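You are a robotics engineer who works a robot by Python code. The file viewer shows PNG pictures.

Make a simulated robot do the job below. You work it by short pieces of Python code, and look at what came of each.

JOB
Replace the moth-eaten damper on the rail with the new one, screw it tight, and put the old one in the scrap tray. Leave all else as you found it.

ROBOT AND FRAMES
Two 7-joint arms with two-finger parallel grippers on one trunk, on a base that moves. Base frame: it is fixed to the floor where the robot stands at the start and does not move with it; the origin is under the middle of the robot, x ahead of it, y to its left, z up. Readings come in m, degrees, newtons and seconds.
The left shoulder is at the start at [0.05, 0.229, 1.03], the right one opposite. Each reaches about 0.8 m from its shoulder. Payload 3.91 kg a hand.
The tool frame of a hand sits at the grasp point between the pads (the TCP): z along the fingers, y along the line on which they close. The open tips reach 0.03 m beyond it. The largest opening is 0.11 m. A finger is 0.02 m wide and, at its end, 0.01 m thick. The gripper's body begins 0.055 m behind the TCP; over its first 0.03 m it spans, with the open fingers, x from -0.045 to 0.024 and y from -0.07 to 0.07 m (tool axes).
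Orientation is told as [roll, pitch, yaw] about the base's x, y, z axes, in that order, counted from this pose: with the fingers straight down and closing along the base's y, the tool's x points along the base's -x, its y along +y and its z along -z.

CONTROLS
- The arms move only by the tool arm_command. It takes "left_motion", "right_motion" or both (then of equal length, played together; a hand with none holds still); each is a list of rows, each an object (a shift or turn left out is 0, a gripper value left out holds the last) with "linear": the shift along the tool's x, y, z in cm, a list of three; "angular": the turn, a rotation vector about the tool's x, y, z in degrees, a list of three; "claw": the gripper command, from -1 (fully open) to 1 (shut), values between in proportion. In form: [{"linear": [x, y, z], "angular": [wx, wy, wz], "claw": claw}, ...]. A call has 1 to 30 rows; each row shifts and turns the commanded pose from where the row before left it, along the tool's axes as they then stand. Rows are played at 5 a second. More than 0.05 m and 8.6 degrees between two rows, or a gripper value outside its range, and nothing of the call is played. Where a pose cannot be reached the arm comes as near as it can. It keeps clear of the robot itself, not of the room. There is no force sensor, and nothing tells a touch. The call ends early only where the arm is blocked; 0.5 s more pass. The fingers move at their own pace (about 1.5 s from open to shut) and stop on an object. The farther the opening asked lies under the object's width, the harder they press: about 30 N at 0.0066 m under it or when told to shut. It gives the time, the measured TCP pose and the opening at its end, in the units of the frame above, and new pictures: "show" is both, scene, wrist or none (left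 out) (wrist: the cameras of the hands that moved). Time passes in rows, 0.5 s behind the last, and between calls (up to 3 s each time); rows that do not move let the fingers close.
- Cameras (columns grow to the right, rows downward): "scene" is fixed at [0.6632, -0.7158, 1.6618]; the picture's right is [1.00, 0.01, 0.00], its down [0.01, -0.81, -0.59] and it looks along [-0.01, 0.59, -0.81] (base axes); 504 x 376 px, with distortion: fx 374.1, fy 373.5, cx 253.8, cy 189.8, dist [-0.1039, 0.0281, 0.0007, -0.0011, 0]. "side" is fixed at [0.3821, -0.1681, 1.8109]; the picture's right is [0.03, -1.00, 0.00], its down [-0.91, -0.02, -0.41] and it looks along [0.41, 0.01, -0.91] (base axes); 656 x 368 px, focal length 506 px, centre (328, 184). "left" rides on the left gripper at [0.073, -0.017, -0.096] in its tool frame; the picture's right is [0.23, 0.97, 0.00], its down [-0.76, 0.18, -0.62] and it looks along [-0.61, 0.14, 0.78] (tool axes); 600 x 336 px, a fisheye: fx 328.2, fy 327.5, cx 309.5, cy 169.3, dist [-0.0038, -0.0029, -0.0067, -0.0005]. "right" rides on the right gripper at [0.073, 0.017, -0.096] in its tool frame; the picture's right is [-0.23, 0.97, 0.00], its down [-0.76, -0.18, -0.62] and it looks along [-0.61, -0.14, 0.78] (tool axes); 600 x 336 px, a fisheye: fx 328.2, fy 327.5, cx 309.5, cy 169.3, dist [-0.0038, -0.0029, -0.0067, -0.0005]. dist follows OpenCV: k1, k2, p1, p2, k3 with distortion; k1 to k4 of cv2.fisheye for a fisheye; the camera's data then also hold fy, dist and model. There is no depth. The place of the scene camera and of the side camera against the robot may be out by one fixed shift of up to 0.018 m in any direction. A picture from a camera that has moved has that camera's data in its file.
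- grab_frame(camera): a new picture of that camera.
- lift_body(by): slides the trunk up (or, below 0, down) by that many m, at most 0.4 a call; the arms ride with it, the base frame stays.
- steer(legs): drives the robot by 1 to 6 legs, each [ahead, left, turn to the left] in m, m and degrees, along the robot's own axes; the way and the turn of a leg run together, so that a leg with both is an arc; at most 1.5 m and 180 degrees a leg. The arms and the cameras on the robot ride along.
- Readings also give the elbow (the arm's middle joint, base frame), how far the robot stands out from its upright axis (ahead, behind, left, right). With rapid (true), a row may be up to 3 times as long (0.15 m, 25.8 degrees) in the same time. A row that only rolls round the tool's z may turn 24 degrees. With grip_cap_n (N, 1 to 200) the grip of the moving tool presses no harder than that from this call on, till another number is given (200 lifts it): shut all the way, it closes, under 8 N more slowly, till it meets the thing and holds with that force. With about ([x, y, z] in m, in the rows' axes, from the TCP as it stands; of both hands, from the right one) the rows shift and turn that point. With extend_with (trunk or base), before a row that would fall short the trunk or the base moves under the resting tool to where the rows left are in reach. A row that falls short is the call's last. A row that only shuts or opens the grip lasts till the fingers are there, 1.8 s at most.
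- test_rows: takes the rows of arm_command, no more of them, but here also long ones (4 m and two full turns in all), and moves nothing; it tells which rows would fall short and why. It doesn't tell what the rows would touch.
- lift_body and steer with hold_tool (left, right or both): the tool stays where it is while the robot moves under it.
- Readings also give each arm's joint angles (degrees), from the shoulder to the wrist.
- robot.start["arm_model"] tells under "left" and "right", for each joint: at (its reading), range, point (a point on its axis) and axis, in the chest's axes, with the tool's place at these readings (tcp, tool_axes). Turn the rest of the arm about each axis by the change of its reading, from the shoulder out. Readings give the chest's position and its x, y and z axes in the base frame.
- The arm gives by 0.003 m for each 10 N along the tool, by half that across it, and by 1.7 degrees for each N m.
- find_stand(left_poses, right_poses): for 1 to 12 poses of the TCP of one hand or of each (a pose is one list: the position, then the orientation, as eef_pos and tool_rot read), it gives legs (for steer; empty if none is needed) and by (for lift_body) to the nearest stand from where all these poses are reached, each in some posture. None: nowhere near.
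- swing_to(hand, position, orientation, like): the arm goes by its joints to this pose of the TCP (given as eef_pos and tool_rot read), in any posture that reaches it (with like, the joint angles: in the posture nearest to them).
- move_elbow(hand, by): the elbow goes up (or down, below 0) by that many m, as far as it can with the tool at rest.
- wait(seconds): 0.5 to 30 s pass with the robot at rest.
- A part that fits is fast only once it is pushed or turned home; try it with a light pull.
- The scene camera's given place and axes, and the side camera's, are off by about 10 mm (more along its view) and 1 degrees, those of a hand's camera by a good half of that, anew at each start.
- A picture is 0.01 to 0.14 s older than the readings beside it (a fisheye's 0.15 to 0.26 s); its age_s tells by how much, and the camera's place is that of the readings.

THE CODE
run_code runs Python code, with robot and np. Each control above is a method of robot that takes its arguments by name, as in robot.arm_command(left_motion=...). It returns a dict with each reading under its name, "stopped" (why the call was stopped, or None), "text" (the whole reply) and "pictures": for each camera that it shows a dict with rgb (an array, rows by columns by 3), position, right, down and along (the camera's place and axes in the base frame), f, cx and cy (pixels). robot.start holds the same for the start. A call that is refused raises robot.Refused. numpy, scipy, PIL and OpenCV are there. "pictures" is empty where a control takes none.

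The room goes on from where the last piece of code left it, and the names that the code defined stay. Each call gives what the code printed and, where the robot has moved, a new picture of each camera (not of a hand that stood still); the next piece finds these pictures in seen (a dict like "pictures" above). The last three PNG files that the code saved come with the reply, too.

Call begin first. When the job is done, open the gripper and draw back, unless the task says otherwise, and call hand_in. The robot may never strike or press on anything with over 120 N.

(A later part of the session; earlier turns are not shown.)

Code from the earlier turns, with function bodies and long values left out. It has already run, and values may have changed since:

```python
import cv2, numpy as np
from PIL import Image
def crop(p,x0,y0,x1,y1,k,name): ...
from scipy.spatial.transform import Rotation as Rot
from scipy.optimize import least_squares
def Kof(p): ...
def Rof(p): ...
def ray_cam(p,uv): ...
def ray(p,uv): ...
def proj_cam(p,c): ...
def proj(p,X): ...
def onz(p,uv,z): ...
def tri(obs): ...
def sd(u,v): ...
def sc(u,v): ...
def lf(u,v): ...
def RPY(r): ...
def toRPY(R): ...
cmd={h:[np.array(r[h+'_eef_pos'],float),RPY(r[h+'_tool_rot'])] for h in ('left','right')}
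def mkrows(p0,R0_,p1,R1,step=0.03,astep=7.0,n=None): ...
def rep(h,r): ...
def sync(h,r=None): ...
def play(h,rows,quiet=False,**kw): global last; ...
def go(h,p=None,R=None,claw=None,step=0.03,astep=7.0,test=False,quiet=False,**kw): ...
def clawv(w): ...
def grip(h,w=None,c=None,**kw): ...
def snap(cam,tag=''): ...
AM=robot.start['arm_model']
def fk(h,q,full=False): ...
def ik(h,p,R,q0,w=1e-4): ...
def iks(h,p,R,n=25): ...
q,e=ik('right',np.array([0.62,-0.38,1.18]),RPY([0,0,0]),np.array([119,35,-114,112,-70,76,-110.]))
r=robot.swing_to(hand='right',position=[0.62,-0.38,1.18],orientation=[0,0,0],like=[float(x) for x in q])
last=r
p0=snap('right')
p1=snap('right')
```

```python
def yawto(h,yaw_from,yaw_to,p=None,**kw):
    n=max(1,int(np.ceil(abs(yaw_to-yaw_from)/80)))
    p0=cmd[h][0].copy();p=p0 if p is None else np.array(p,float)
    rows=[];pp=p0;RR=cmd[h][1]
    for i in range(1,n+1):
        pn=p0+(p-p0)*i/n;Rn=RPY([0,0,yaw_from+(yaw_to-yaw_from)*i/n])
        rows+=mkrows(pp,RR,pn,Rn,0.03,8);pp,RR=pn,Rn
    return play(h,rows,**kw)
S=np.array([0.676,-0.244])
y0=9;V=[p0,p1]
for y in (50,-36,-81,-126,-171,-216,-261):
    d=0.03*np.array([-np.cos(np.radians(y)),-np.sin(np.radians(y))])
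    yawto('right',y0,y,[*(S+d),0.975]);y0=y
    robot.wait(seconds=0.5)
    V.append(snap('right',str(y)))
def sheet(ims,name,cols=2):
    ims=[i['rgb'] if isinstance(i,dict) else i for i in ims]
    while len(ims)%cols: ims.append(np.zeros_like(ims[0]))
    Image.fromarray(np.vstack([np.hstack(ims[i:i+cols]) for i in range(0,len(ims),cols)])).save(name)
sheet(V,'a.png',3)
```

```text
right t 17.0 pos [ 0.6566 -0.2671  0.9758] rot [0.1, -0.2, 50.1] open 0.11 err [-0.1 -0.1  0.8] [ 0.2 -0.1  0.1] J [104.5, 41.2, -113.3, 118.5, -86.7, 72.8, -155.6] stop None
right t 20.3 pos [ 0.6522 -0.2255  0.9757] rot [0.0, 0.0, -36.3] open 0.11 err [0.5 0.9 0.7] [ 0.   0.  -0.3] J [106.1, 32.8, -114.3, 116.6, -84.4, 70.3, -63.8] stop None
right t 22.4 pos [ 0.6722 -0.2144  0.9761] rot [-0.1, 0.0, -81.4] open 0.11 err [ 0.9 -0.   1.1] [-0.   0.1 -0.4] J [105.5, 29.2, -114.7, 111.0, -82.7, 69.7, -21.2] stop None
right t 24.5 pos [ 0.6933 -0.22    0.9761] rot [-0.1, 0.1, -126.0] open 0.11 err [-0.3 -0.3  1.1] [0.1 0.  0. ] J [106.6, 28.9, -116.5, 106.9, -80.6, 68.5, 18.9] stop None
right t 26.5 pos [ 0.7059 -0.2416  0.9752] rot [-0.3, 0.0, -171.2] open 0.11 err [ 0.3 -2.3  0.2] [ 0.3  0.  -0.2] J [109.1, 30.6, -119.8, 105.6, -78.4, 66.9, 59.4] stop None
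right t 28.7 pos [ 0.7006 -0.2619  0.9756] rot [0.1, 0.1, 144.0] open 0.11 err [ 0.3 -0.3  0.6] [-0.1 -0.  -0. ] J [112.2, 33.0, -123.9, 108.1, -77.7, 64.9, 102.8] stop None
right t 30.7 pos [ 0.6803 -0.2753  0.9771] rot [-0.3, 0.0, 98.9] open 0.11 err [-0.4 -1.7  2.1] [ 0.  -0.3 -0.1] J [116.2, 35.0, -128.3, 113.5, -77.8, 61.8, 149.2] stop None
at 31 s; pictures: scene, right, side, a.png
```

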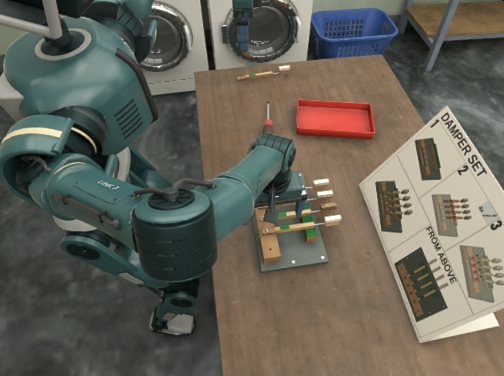

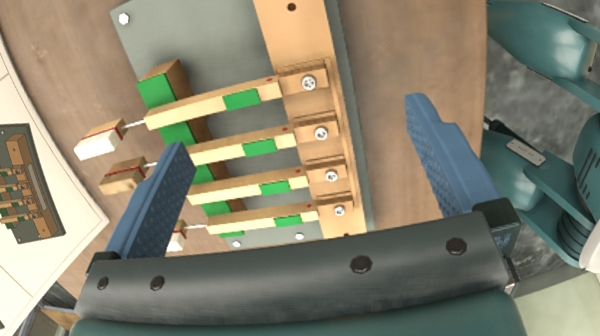

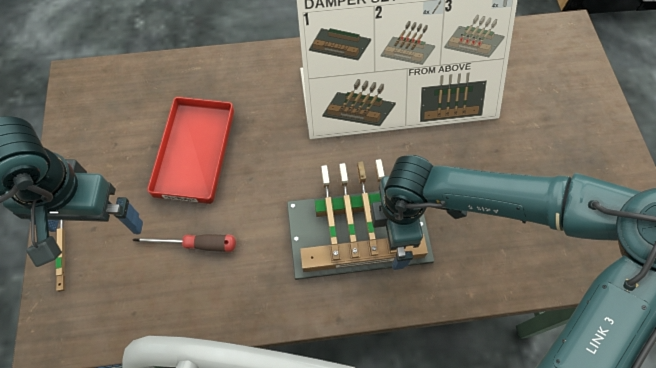

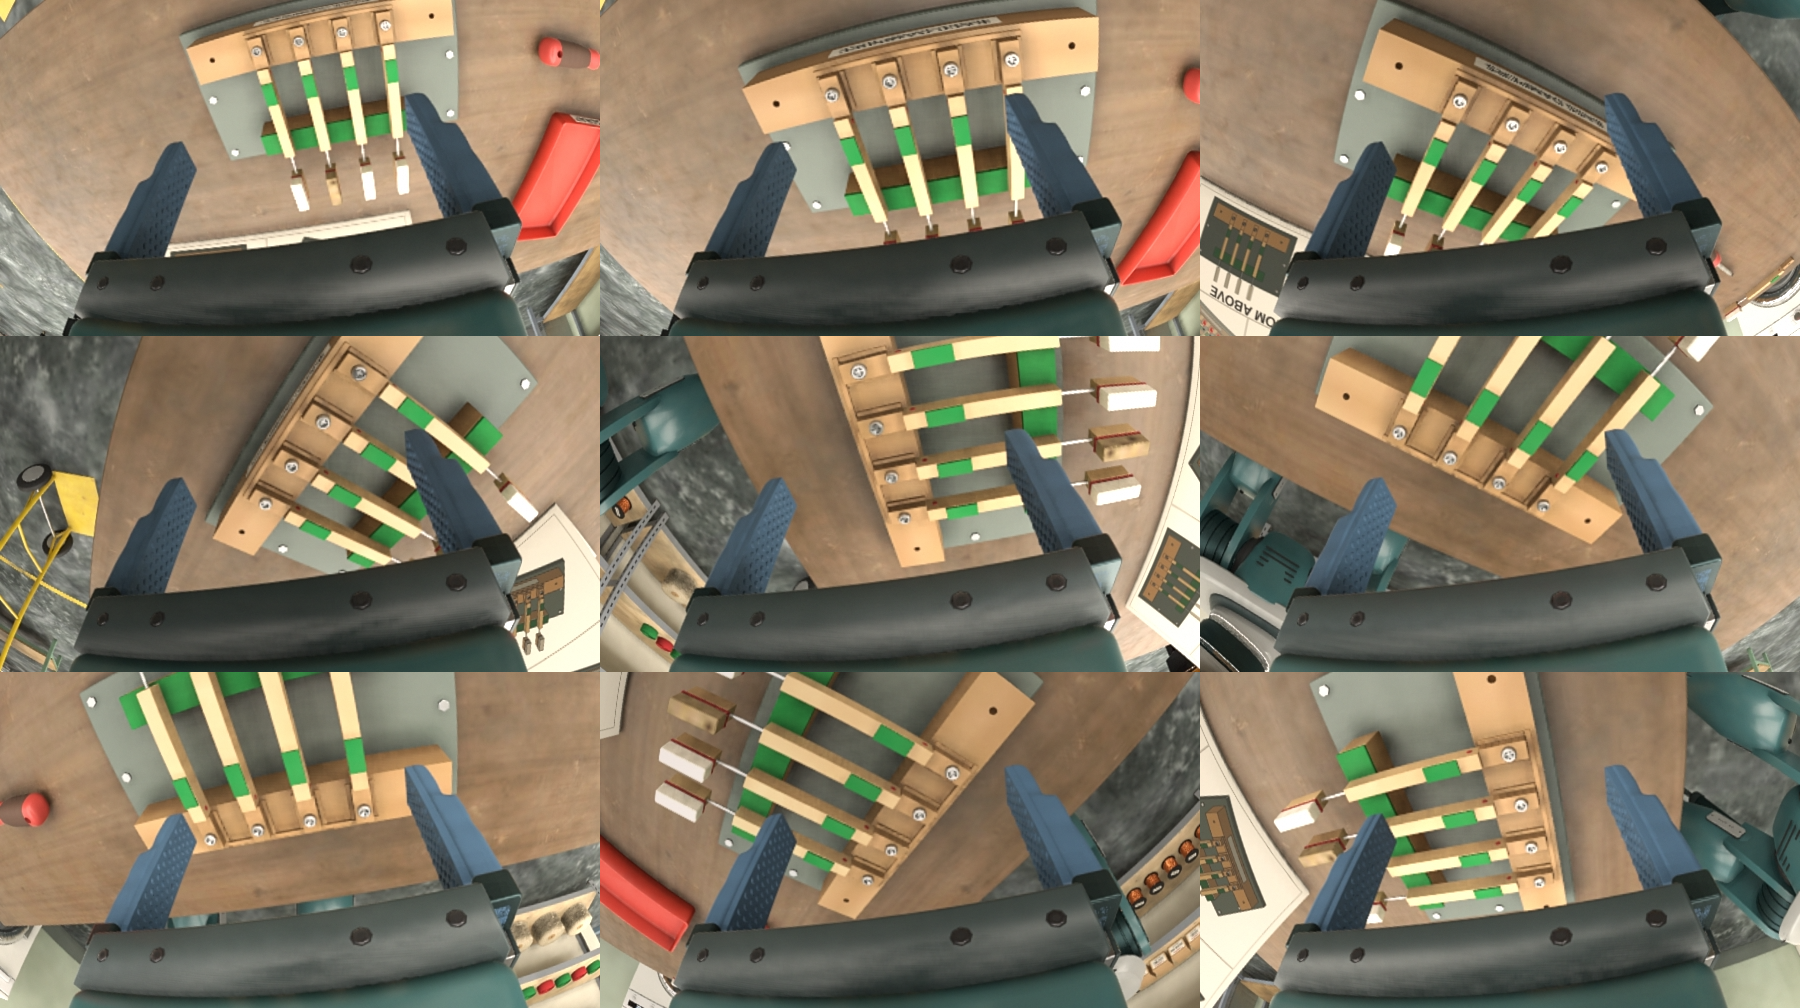

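```python
yawto('right',-261,-81,[0.676,-0.244,1.0])
CAMT={'right':np.array([0.073,0.017,-0.096]),'left':np.array([0.073,-0.017,-0.096])}
def Rax(ax,deg): return Rot.from_rotvec(np.array(ax,float)*np.radians(deg)).as_matrix()
Rb=RPY([0,0,-81])
# tilt about tool y so the camera looks more straight down
for ang in (25,-25):
    R=Rb@Rax([0,1,0],ang); print(ang,R[:,2],R@CAMT['right'])
```

```text
right t 36.4 pos [ 0.6766 -0.2434  0.9992] rot [0.1, -0.1, -80.9] open 0.11 err [ 0.6  0.6 -0.8] [-0.1 -0.1  0.1] J [108.7, 35.2, -113.8, 113.0, -80.6, 72.6, -26.0] stop None
25 [-0.0661  0.4174 -0.9063] [0.0128 0.0279 0.1179]
-25 [ 0.0661 -0.4174 -0.9063] [0.0001 0.1081 0.0562]
at 36 s; pictures: scene, right, side
```

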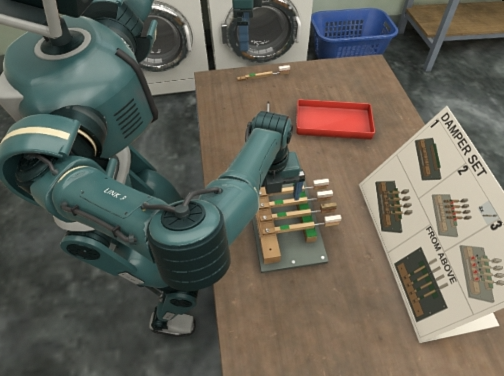

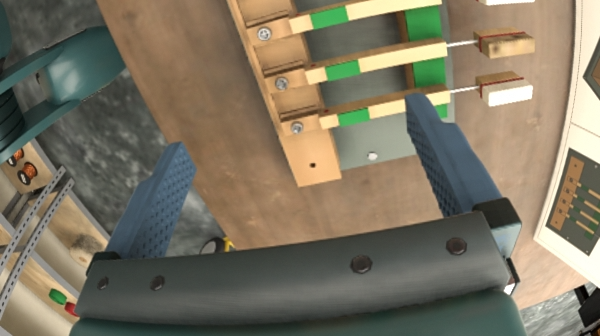

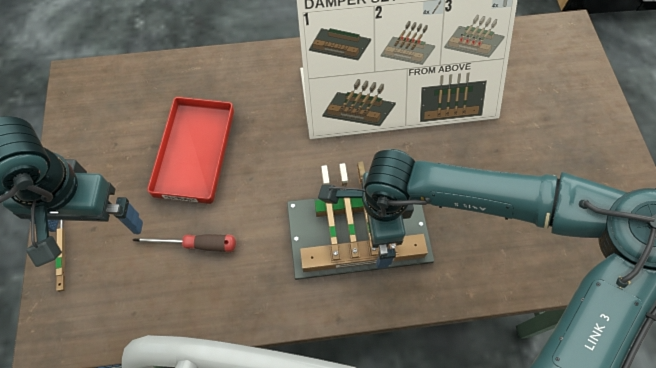

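```python
def view(h,p,R,tag=''):
    go(h,p,R); robot.wait(seconds=0.5); return snap(h,tag)
V2=[]
V2.append(view('right',[0.67,-0.225,0.965],Rb@Rax([0,1,0],25)))
V2.append(view('right',[0.66,-0.18,0.975],Rb@Rax([0,1,0],-20)))
Rb9=RPY([0,0,9])
V2.append(view('right',[0.63,-0.25,0.975],Rb9@Rax([0,1,0],-20)))
V2.append(view('right',[0.68,-0.244,0.96],Rb9@Rax([0,1,0],25)))
V2.append(view('right',[0.665,-0.246,0.945],Rb9))
sheet(V2,'a.png',3)
uv=proj(V2[-1],[0.676,-0.244,0.895]).astype(int);crop(V2[-1],uv[0]-60,uv[1]-45,uv[0]+60,uv[1]+45,10,'b.png')
uv=proj(V2[-2],[0.676,-0.244,0.895]).astype(int);crop(V2[-2],uv[0]-60,uv[1]-45,uv[0]+60,uv[1]+45,10,'c.png')
```

```text
right t 37.6 pos [ 0.6716 -0.2254  0.9641] rot [0.2, 24.9, -80.9] open 0.11 err [ 1.6 -0.4 -0.9] [-0.1 -0.2  0. ] J [97.0, 46.1, -110.0, 113.0, -75.1, 54.2, -40.3] stop None
right t 40.0 pos [ 0.6588 -0.1797  0.9759] rot [0.4, -20.2, -81.3] open 0.11 err [-1.2  0.3  0.9] [-0.1 -0.4 -0.2] J [108.1, 9.4, -117.7, 104.5, -81.3, 82.4, -10.0] stop None
right t 43.5 pos [ 0.6296 -0.2514  0.976 ] rot [0.1, -20.2, 9.4] open 0.11 err [-0.4 -1.4  1. ] [ 0.1 -0.2  0.4] J [115.9, 36.9, -127.8, 136.4, -113.9, 60.3, -85.1] stop None
right t 45.8 pos [ 0.6783 -0.2442  0.9592] rot [0.0, 25.2, 9.1] open 0.11 err [-1.7 -0.2 -0.8] [-0.   0.2  0.1] J [102.1, 24.3, -119.8, 90.2, -58.4, 82.5, -134.3] stop None
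right t 47.6 pos [ 0.6664 -0.2461  0.944 ] rot [-0.3, 0.3, 9.0] open 0.11 err [ 1.4 -0.1 -1. ] [-0.3  0.2  0. ] J [109.9, 30.9, -126.0, 114.0, -83.4, 60.6, -113.2] stop None
at 48 s; pictures: scene, right, side, a.png, b.png, c.png
```

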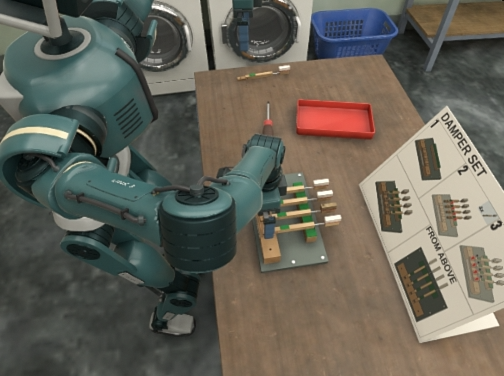

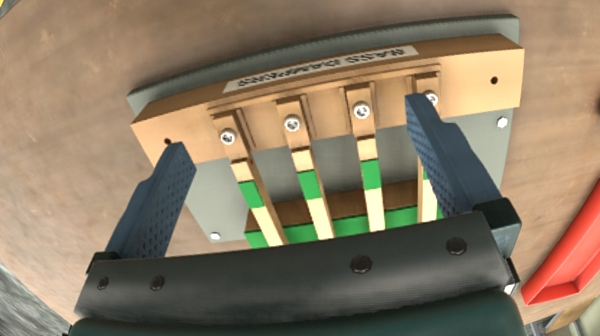

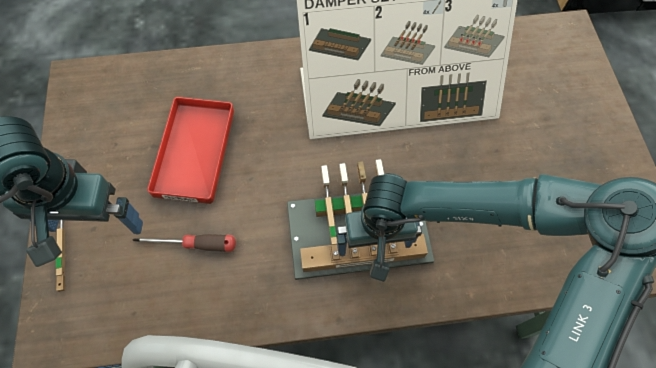

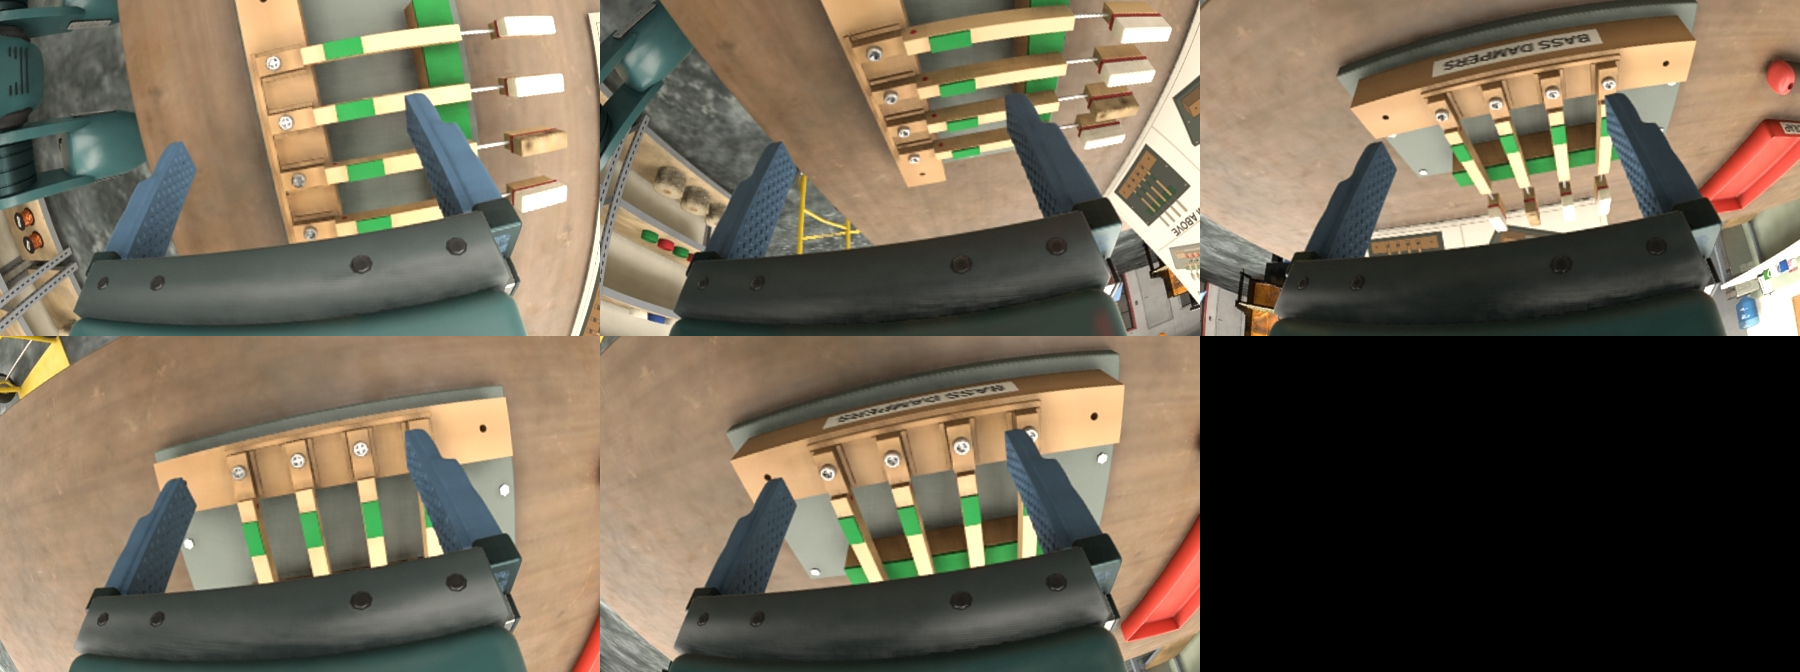

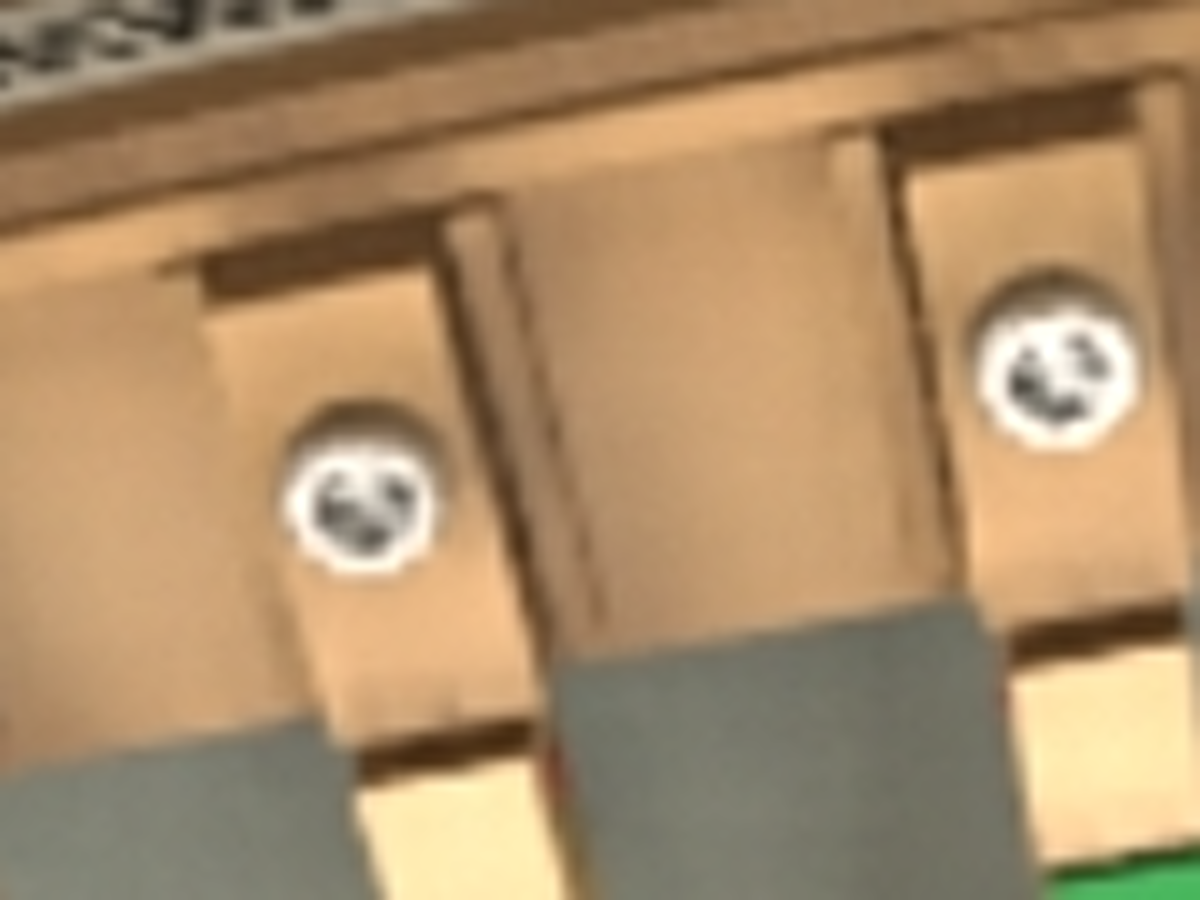

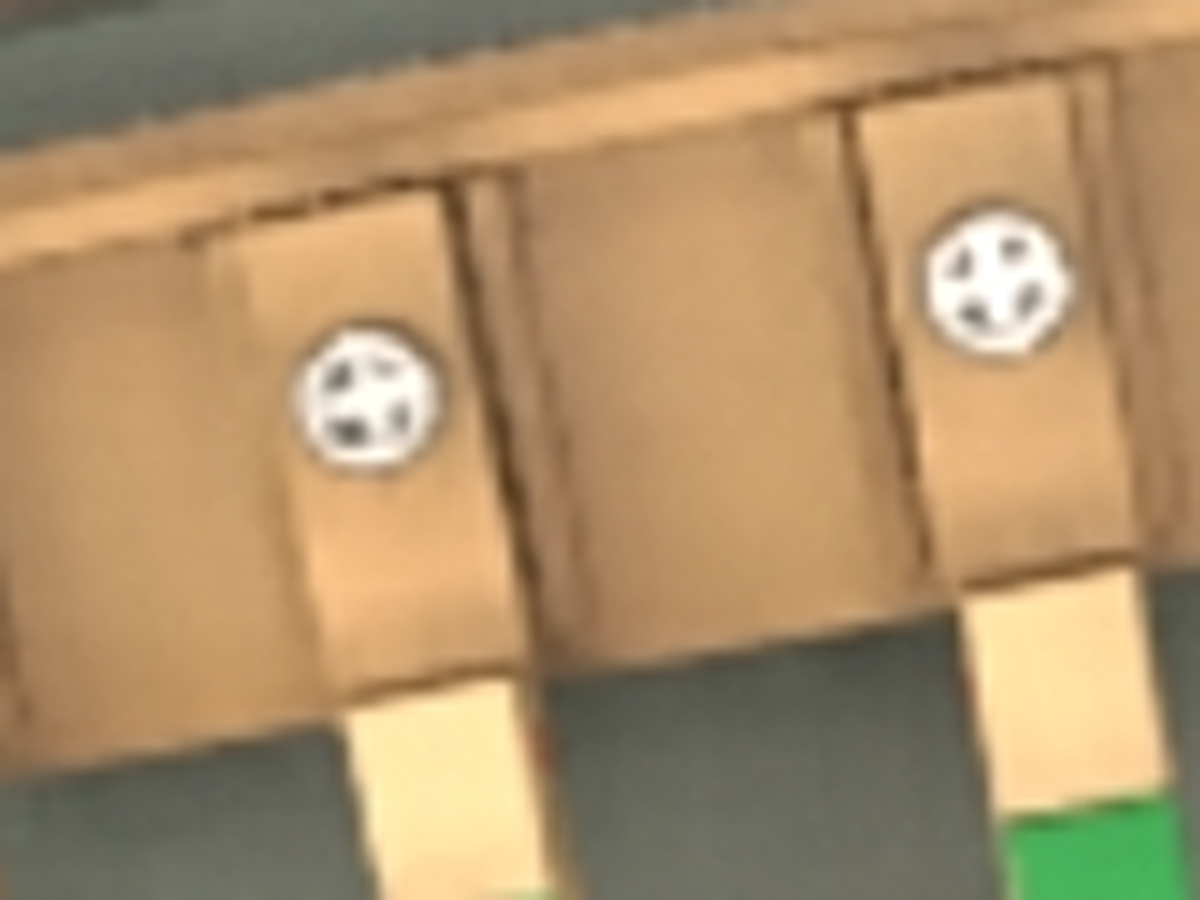

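```python
from scipy import ndimage as ndi
def blob(p,uv,kind,rad=14):
    im=p['rgb'].astype(float);H,W=im.shape[:2]
    u,v=int(round(uv[0])),int(round(uv[1]))
    if not(3<u<W-3 and 3<v<H-3): return None
    x0,y0,x1,y1=max(u-rad,0),max(v-rad,0),min(u+rad+1,W),min(v+rad+1,H)
    k=4
    c=cv2.resize(im[y0:y1,x0:x1],None,fx=k,fy=k,interpolation=cv2.INTER_LINEAR)
    Rr,G,B=c[...,0],c[...,1],c[...,2]
    if kind=='screw': m=((Rr-B)/(Rr+5)<0.25)
    elif kind=='hole':
        m=Rr<0.6*np.percentile(Rr,70)
    elif kind=='green': m=(G-Rr)>0.45*np.percentile(G-Rr,97); m&=(G-Rr)>20
    elif kind=='bolt': m=c.mean(2)>0.5*(np.median(c.mean(2))+c.mean(2).max())
    m=ndi.binary_fill_holes(m);lab,n=ndi.label(m);best=None
    for i in range(1,n+1):
        yy,xx=np.nonzero(lab==i)
        if len(yy)<8*k*k: continue
        if xx.min()==0 or yy.min()==0 or xx.max()==m.shape[1]-1 or yy.max()==m.shape[0]-1: continue
        cc=np.array([(xx.mean()+.5)/k-.5+x0,(yy.mean()+.5)/k-.5+y0]);d=np.linalg.norm(cc-uv)
        if best is None or d<best[0]: best=(d,cc,len(yy)/k/k)
    return None if best is None else best[1:]
ux=np.array([np.cos(np.radians(9)),np.sin(np.radians(9)),0]);uy=np.array([-ux[1],ux[0],0])
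def pv(i): return V[i]
s3=tri([(V[1],(290,82)),(V[6],(310,149)),(V[4],(291,141)),(V[8],(321,133))]);print(s3)
s3=s3[0]
F={}
for i in range(4): F['s%d'%(i+1)]=('screw',s3+uy*0.036*(2-i)); F['g%d'%(i+1)]=('green',s3+uy*0.036*(2-i)+ux*0.042+[0,0,0.002])
F['hL']=('hole',s3+uy*(0.018+0.1)+[0,0,-0.011]);F['hR']=('hole',s3+uy*(0.018-0.1)+[0,0,-0.011])
def detect(views,F,cams=None):
    obs=[]
    for vi,p in enumerate(views):
        q=p if cams is None else cams[vi]
        for k,(kind,X) in F.items():
            uv=proj(q,X);b=blob(p,uv,kind,{'green':28,'screw':18,'hole':12,'bolt':12}[kind])
            if b is not None and np.linalg.norm(b[0]-uv)<12: obs.append((vi,k,b[0],b[1]))
    return obs
VR=V+V2
obs=detect(VR,F)
ims=[p['rgb'].copy() for p in VR]
for vi,k,uv,a in obs: cv2.circle(ims[vi],(int(round(uv[0])),int(round(uv[1]))),2,(255,0,0),-1)
for vi,p in enumerate(VR):
    for k,(kind,X) in F.items():
        uv=proj(p,X);cv2.circle(ims[vi],(int(round(uv[0])),int(round(uv[1]))),1,(0,0,255),-1)
sheet(ims,'a.png',3);print(len(obs))
```

```text
(array([ 0.6686, -0.246 ,  0.9121]), [8.0, 8.2, 9.6, 9.5])
31
at 48 s; pictures: a.png
```

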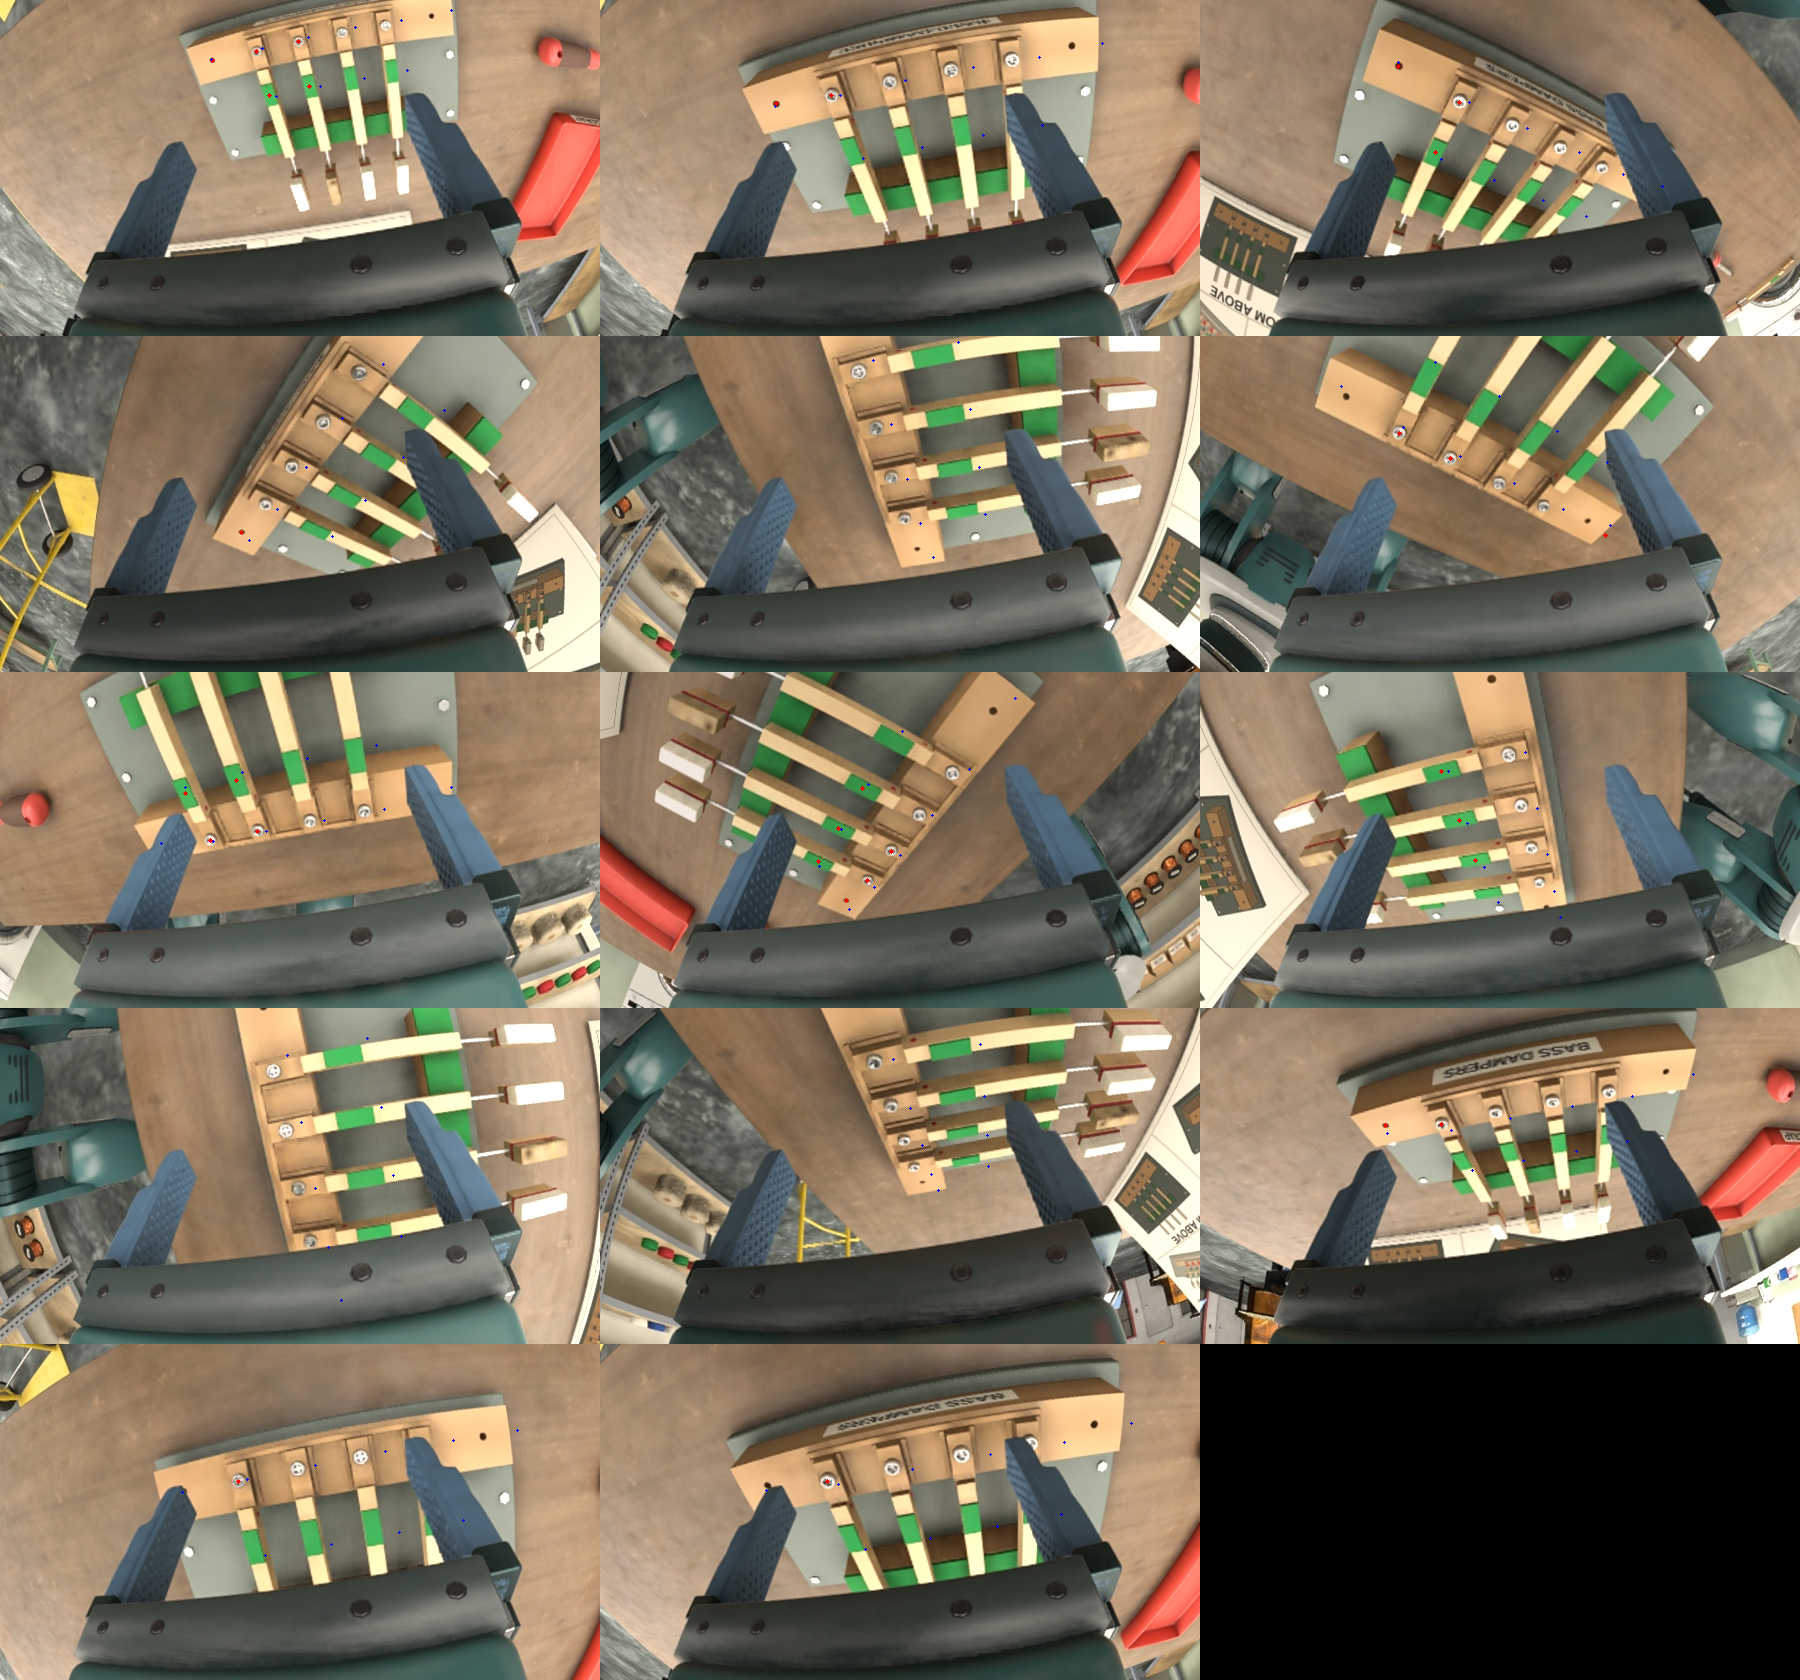

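```python
man=[{'s4':(257,51),'s3':(298,41),'s2':(342,32),'s1':(385,25),'hR':(212,60),'hL':(431,16)},
{'s4':(232,95),'s3':(290,82),'s2':(350,70),'s1':(411,60),'hR':(176,103),'hL':(471,45)},
{'s4':(260,101),'s3':(312,125),'s2':(360,148),'s1':(402,168),'hR':(198,66)},
{'s1':(359,36),'s2':(323,86),'s3':(291,130),'s4':(265,167),'hR':(241,196)},
{'s1':(258,36),'s2':(276,92),'s3':(291,141),'s4':(304,183),'hR':(317,213)},
{'s1':(199,97),'s2':(250,122),'s3':(299,148),'s4':(343,170),'hL':(146,60),'hR':(387,185)},
{'s1':(210,168),'s2':(257,159),'s3':(310,149),'s4':(364,139)},
{'s4':(352,101),'s3':(319,143),'s2':(291,179),'s1':(267,209),'hR':(392,39),'hL':(246,228)},
{'s4':(308,82),'s3':(321,133),'s2':(331,176),'s1':(339,211)},
{'s1':(273,62),'s2':(286,122),'s3':(298,180),'s4':(310,233)},
{'s1':(274,54),'s2':(291,98),'s3':(304,132),'s4':(314,159)},
{'s4':(241,117),'s3':(296,105),'s2':(352,94),'s1':(408,84)},
{'s4':(238,137),'s3':(297,125),'s2':(360,113),'hL':(483,92)},
{'s4':(227,137),'s3':(292,124),'s2':(361,111),'hL':(494,80)}]
obs0=[(i,k,np.array(uv,float),0) for i,m in enumerate(man) for k,uv in m.items()]
def nomR(h):
    p=robot.start['pictures'][h];return RPY(robot.start[h+'_tool_rot']).T@Rof(p)
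EXT={h:[CAMT[h].copy(),nomR(h)] for h in CAMT}
NOM={h:[CAMT[h].copy(),nomR(h)] for h in CAMT}
def mkcam(p,pos,Rm):
    q=dict(p);q['position']=pos;q['right'],q['down'],q['along']=Rm.T;return q
def cal(p,ext=None,d=None,src='cmd'):
    h=p['cam']
    if h not in CAMT: return p
    t,Rc=ext or EXT[h];tp,tR=p[src][h]
    if d is not None: tp=tp+d[:3];tR=Rot.from_rotvec(d[3:]).as_matrix()@tR
    return mkcam(p,tp+tR@t,tR@Rc)
def bundle(views,obs,F,sp=0.0005,sa=0.1,src='cmd',fixF=False):
    hs=sorted({p['cam'] for p in views});keys=sorted({o[1] for o in obs});nv=len(views)
    x0=np.r_[np.zeros(6*len(hs)),np.concatenate([F[k][1] for k in keys]),np.zeros(6*nv)]
    def un(x):
        ext={h:[NOM[h][0]+x[6*i:6*i+3],Rot.from_rotvec(x[6*i+3:6*i+6]).as_matrix()@NOM[h][1]] for i,h in enumerate(hs)}
        n=6*len(hs);X={k:x[n+3*i:n+3*i+3] for i,k in enumerate(keys)};D=x[n+3*len(keys):].reshape(nv,6)
        return ext,X,D
    byv=[[o for o in obs if o[0]==i] for i in range(nv)]
    def f(x):
        ext,X,D=un(x);res=[]
        for i,p in enumerate(views):
            if not byv[i]: continue
            c=cal(p,ext[p['cam']],D[i],src)
            res.append((proj(c,np.array([X[o[1]] for o in byv[i]]))-np.array([o[2] for o in byv[i]])).ravel()/0.5)
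        res.append((D/np.r_[[sp]*3,[np.radians(sa)]*3]).ravel())
        res.append((x[:6*len(hs)].reshape(-1,6)/np.r_[[0.006]*3,[0.015]*3]).ravel())
        if fixF: res.append(np.concatenate([(X[k]-F[k][1])/0.0001 for k in keys]))
        return np.concatenate(res)
    s=least_squares(f,x0,loss='soft_l1',f_scale=1.5,x_scale='jac',max_nfev=40)
    ext,X,D=un(s.x);rr=s.fun[:2*len(obs)]*0.5
    print('rms px',np.sqrt((rr**2).mean()).round(2),'max',np.abs(rr).max().round(1),'ext',s.x[:6*len(hs)].reshape(-1,6)*np.r_[[1000]*3,[57.3]*3])
    return ext,X,D
ext,X,D=bundle(VR,obs0,F)
EXT.update(ext)
for k in X: F[k]=(F[k][0],X[k])
for i in range(1,5): F['g%d'%i]=('green',X['s%d'%i]+ux*0.042+[0,0,0.002])
obs=detect(VR,F,[cal(p,d=D[i]) for i,p in enumerate(VR)]);print(len(obs))
ext,X,D=bundle(VR,obs,F);EXT.update(ext)
for k in X: F[k]=(F[k][0],X[k]);print(k,X[k])
print(D*np.r_[[1000]*3,[57.3]*3])
```

```text
rms px 0.3 max 0.9 ext [[ 5.2094 10.856  -6.1501  0.168   0.1312 -0.131 ]]
125
rms px 0.79 max 9.9 ext [[ 6.8807 10.0445 -6.0889  0.1348 -0.1853 -0.5988]]
g1 [ 0.6954 -0.1695  0.9062]
g2 [ 0.701  -0.2044  0.9062]
g3 [ 0.7066 -0.2397  0.9062]
g4 [ 0.7124 -0.2747  0.9062]
hL [ 0.6483 -0.1329  0.8922]
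hR [ 0.6793 -0.3241  0.8924]
s1 [ 0.6554 -0.1758  0.9038]
s2 [ 0.6611 -0.2109  0.904 ]
s3 [ 0.6668 -0.246   0.904 ]
s4 [ 0.6725 -0.2812  0.904 ]
[[-0.9536 -2.1756  0.1583 -0.0646  0.0798 -0.0497]
 [-0.5285  0.0636  0.3068  0.022   0.0115  0.0182]
 [ 0.0442 -0.1339  0.2613  0.0174 -0.0019 -0.0336]
 [ 0.5895  0.1084  0.0788  0.0368 -0.0242 -0.048 ]
 [ 0.0741  0.5522 -0.3549  0.0167  0.0143 -0.0477]
 [-0.4428 -0.058   0.2121 -0.0057  0.0085  0.0433]
 [-0.2204 -0.2007 -0.1906 -0.0114  0.0014 -0.0307]
 [ 0.0652  0.1641  0.0248  0.0188  0.0247  0.    ]
 [ 0.4822 -0.1252  0.0952 -0.0105 -0.006   0.0181]
 [ 0.8526 -0.1246 -0.1808 -0.0154 -0.0293 -0.0098]
 [-0.3793 -0.1237  0.0805 -0.014   0.0051 -0.0456]
 [ 0.35    0.3329 -0.1991 -0.003  -0.027   0.0801]
 [ 0.0244  0.328  -0.5708  0.0011  0.0039  0.0403]
 [-0.0038  0.0812  0.1644 -0.0314 -0.0139  0.0664]]
at 48 s; pictures: none, as the robot has not moved
```

```python
V3=[]
V3.append(view('right',[0.66,-0.246,1.05],Rb9))
V3.append(view('right',[0.60,-0.19,1.0],Rb9))
V3.append(view('right',[0.64,-0.32,1.0],Rb9))
V3.append(view('right',[0.62,-0.26,1.10],Rb9))
VR=V[1:]+V2+V3
def refit(views,n=2,**kw):
    D=np.zeros((len(views),6))
    for it in range(n):
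        cams=[cal(p,d=D[i]) for i,p in enumerate(views)]
        obs=detect(views,F,cams)
        obs=[o for o in obs if np.linalg.norm(proj(cams[o[0]],F[o[1]][1])-o[2])<(5 if it==0 else 1.6)]
        ext,X,D=bundle(views,obs,F,**kw);EXT.update(ext)
        for k in X: F[k]=(F[k][0],X[k])
        print(len(obs))
    for k in X: print(k,X[k])
    print((D*np.r_[[1000]*3,[57.3]*3]).round(2))
    return obs,D
obs,D=refit(VR)
go('right',[0.60,-0.48,1.12],[0,0,0])
```

```text
right t 49.4 pos [ 0.66   -0.2466  1.051 ] rot [-0.3, 0.2, 9.0] open 0.11 err [-0.  -0.6  1. ] [-0.3  0.2  0. ] J [121.1, 34.7, -118.1, 116.0, -70.4, 71.8, -117.3] stop None
right t 51.1 pos [ 0.5984 -0.1887  0.9989] rot [-0.3, 0.2, 9.0] open 0.11 err [-1.6  1.3 -1.1] [-0.3  0.2  0. ] J [118.1, 23.2, -119.7, 124.0, -76.5, 62.2, -98.5] stop None
right t 53.0 pos [ 0.6415 -0.3209  0.9985] rot [0.1, 0.1, 9.1] open 0.11 err [ 1.5 -0.9 -1.5] [0.1 0.1 0.1] J [118.8, 49.4, -125.6, 124.3, -81.3, 69.3, -121.7] stop None
right t 54.8 pos [ 0.6216 -0.26    1.0997] rot [0.0, 0.1, 9.1] open 0.11 err [ 1.6  0.  -0.3] [-0.   0.1  0.1] J [128.1, 40.9, -113.6, 123.1, -64.4, 78.0, -115.7] stop None
rms px 0.34 max 3.7 ext [[ 8.0071 10.413  -7.3915  0.0944 -0.2366 -0.5078]]
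150
rms px 0.18 max 0.9 ext [[ 8.0366 10.4548 -7.3014  0.1128 -0.2468 -0.511 ]]
148
g1 [ 0.6956 -0.1687  0.9061]
g2 [ 0.7013 -0.2042  0.9061]
g3 [ 0.7069 -0.2398  0.9061]
g4 [ 0.7126 -0.2753  0.9061]
hL [ 0.6483 -0.1318  0.892 ]
hR [ 0.6791 -0.325   0.8921]
s1 [ 0.6553 -0.1752  0.9038]
s2 [ 0.661  -0.2106  0.9039]
s3 [ 0.6667 -0.2462  0.9039]
s4 [ 0.6723 -0.2816  0.9039]
[[-0.27 -0.11  0.41 -0.    0.01  0.  ]
 [ 0.02 -0.3   0.49  0.02 -0.   -0.03]
 [ 0.51  0.04  0.3   0.03 -0.02 -0.06]
 [-0.01  0.53 -0.15  0.01  0.02 -0.05]
 [-0.49 -0.04  0.51 -0.    0.01  0.05]
 [-0.22 -0.23  0.06 -0.    0.   -0.03]
 [ 0.08  0.08  0.25  0.03  0.02 -0.01]
 [ 0.5  -0.25  0.27 -0.   -0.01  0.02]
 [ 0.76 -0.09 -0.06 -0.01 -0.03 -0.01]
 [-0.53 -0.07  0.23 -0.03  0.01 -0.05]
 [ 0.39  0.14  0.    0.   -0.04  0.04]
 [ 0.12  0.2  -0.49  0.    0.    0.02]
 [ 0.21 -0.12  0.1  -0.02 -0.02  0.01]
 [-0.21  0.24 -0.37  0.01  0.03  0.03]
 [-0.57  0.44 -0.9   0.03  0.07  0.02]
 [-0.23 -0.38 -0.75 -0.06  0.03 -0.  ]
 [ 0.06  0.01 -0.3  -0.01  0.01  0.02]]
right t 57.4 pos [ 0.6001 -0.4816  1.1192] rot [0.0, 0.1, -0.2] open 0.11 err [ 0.1 -1.6 -0.8] [ 0.   0.1 -0.2] J [137.5, 82.3, -117.6, 122.4, -74.3, 103.3, -139.5] stop None
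at 57 s; pictures: scene, right, side
```

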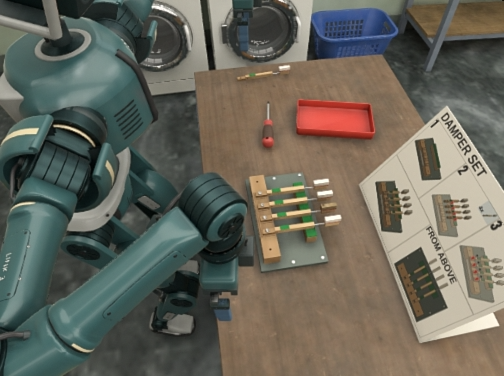

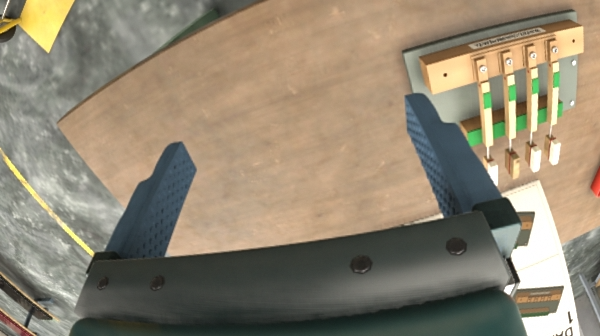

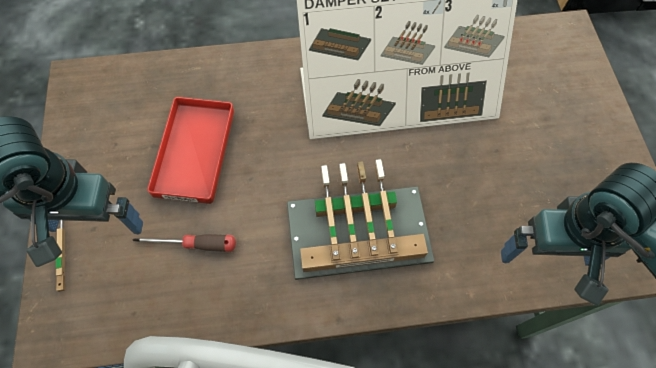

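```python
S=F['s3'][1][:2]
go('left',[0.64,-0.22,1.08],[0,0,9],test=True)
VL=[]
VL.append(view('left',[0.63,-0.22,1.08],Rb9))
VL.append(view('left',[0.65,-0.245,0.97],Rb9))
go('left',None,[0,0,60],test=True)
go('left',None,[0,0,-45],test=True)
```

```text
every row is in reach
left t 60.7 pos [ 0.6282 -0.2187  1.0799] rot [0.0, 0.1, 9.2] open 0.11 err [-1.8  1.3 -0.1] [-0.   0.1  0.2] J [110.4, -1.8, -97.3, 91.3, -69.5, 82.0, -80.4] stop None
left t 62.3 pos [ 0.6498 -0.2452  0.9705] rot [-0.1, 0.1, 9.1] open 0.11 err [-0.2 -0.2  0.5] [-0.1  0.1  0.1] J [98.9, -8.4, -106.3, 83.0, -78.6, 73.7, -82.4] stop None
every row is in reach
every row is in reach
at 63 s; pictures: scene, left, side
```

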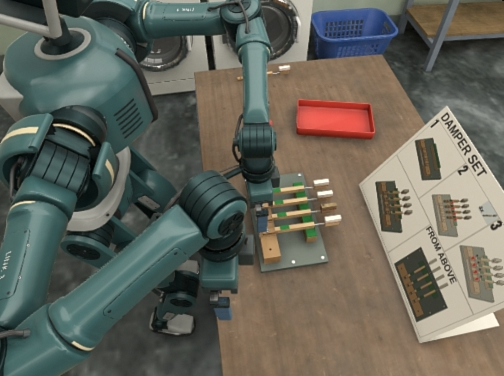

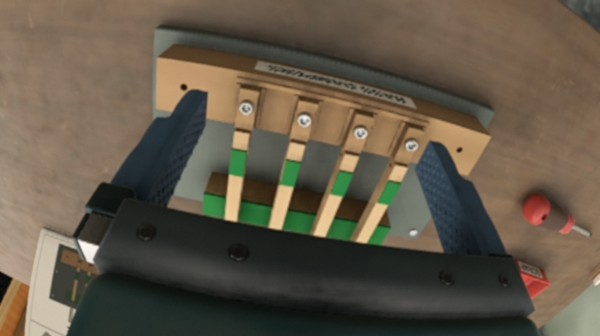

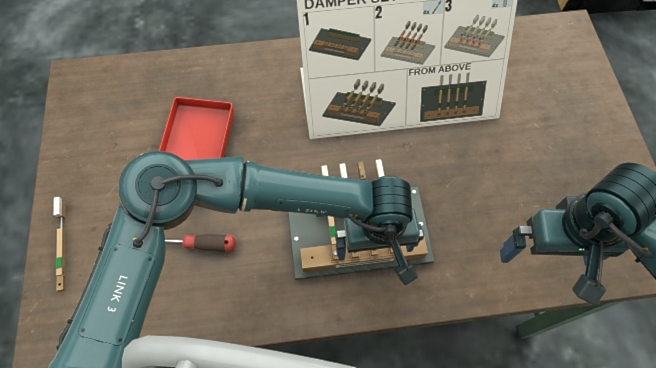

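```python
y0=9
for y in (-36,-81,-126):
    d=0.03*np.array([-np.cos(np.radians(y)),-np.sin(np.radians(y))])
    yawto('left',y0,y,[*(S+d),0.975]);y0=y
    robot.wait(seconds=0.5);VL.append(snap('left',str(y)))
yawto('left',y0,-81,[0.667,-0.225,0.98])
VL.append(view('left',[0.667,-0.22,0.97],Rb@Rax([0,1,0],20)))
VL.append(view('left',[0.66,-0.18,0.98],Rb@Rax([0,1,0],-20)))
VL.append(view('left',[0.62,-0.25,0.98],Rb9@Rax([0,1,0],-20)))
VL.append(view('left',[0.665,-0.24,0.965],Rb9@Rax([0,1,0],20)))
VL.append(view('left',[0.62,-0.17,1.0],Rb9))
sheet(VL,'a.png',3)
```

```text
left t 64.5 pos [ 0.6411 -0.2293  0.9745] rot [-0.3, 0.0, -36.0] open 0.11 err [-1.3 -0.8 -0.5] [-0.2  0.2  0. ] J [98.5, -4.7, -104.7, 88.4, -80.8, 74.8, -125.1] stop None
left t 66.7 pos [ 0.6619 -0.2158  0.9741] rot [0.0, -0.3, -80.4] open 0.11 err [-0.1  0.7 -0.9] [-0.3 -0.   0.6] J [92.7, -1.6, -99.8, 86.9, -86.8, 80.1, -172.2] stop None
left t 67.5 pos [ 0.6618 -0.2158  0.9742] rot [0.0, -0.3, -80.4] open 0.11 err [-22.5   6.1  -0.8] [-0.3  0.1 45.6] J [92.8, -1.6, -99.8, 86.9, -86.8, 80.0, -172.1] stop None
left t 69.7 pos [ 0.6512 -0.2308  0.9798] rot [-0.1, -0.1, -35.6] open 0.11 err [-15.8  -5.8  -0.2] [-0.1  0.  45.4] J [93.5, -4.3, -99.7, 85.9, -85.7, 80.3, -126.0] stop None
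left t 70.7 pos [ 0.6486 -0.2259  0.969 ] rot [-0.3, 20.0, -35.4] open 0.11 err [-18.4  -5.9  -1. ] [-0.2  0.2 45.7] J [89.1, -12.5, -99.8, 65.3, -73.1, 95.6, -138.0] stop None
left t 72.7 pos [ 0.6136 -0.2047  0.9803] rot [-0.1, -20.4, -35.3] open 0.11 err [-46.4 -24.7   0.3] [-0.4 -0.1 45.7] J [96.9, 5.1, -104.0, 114.0, -109.7, 69.8, -101.1] stop None
left t 76.3 pos [ 0.6372 -0.2821  0.9789] rot [-0.1, -19.9, 54.7] open 0.11 err [ 17.2 -32.1  -1.1] [-0.1  0.  45.7] J [85.3, -23.5, -94.4, 69.5, -103.9, 103.0, -32.8] stop None
left t 78.6 pos [ 0.6606 -0.2429  0.9645] rot [-0.1, 20.3, 54.5] open 0.11 err [-4.4 -2.9 -0.5] [-0.2  0.2 45.5] J [72.5, 2.1, -79.6, 83.1, -94.0, 83.3, -47.1] stop None
left t 80.4 pos [ 0.58   -0.2258  1.0007] rot [-0.3, 0.1, 54.7] open 0.11 err [-40.  -55.8   0.7] [-0.3 -0.1 45.7] J [81.7, -3.2, -85.5, 100.4, -97.5, 96.1, -22.3] stop None
at 81 s; pictures: scene, left, side, a.png
```

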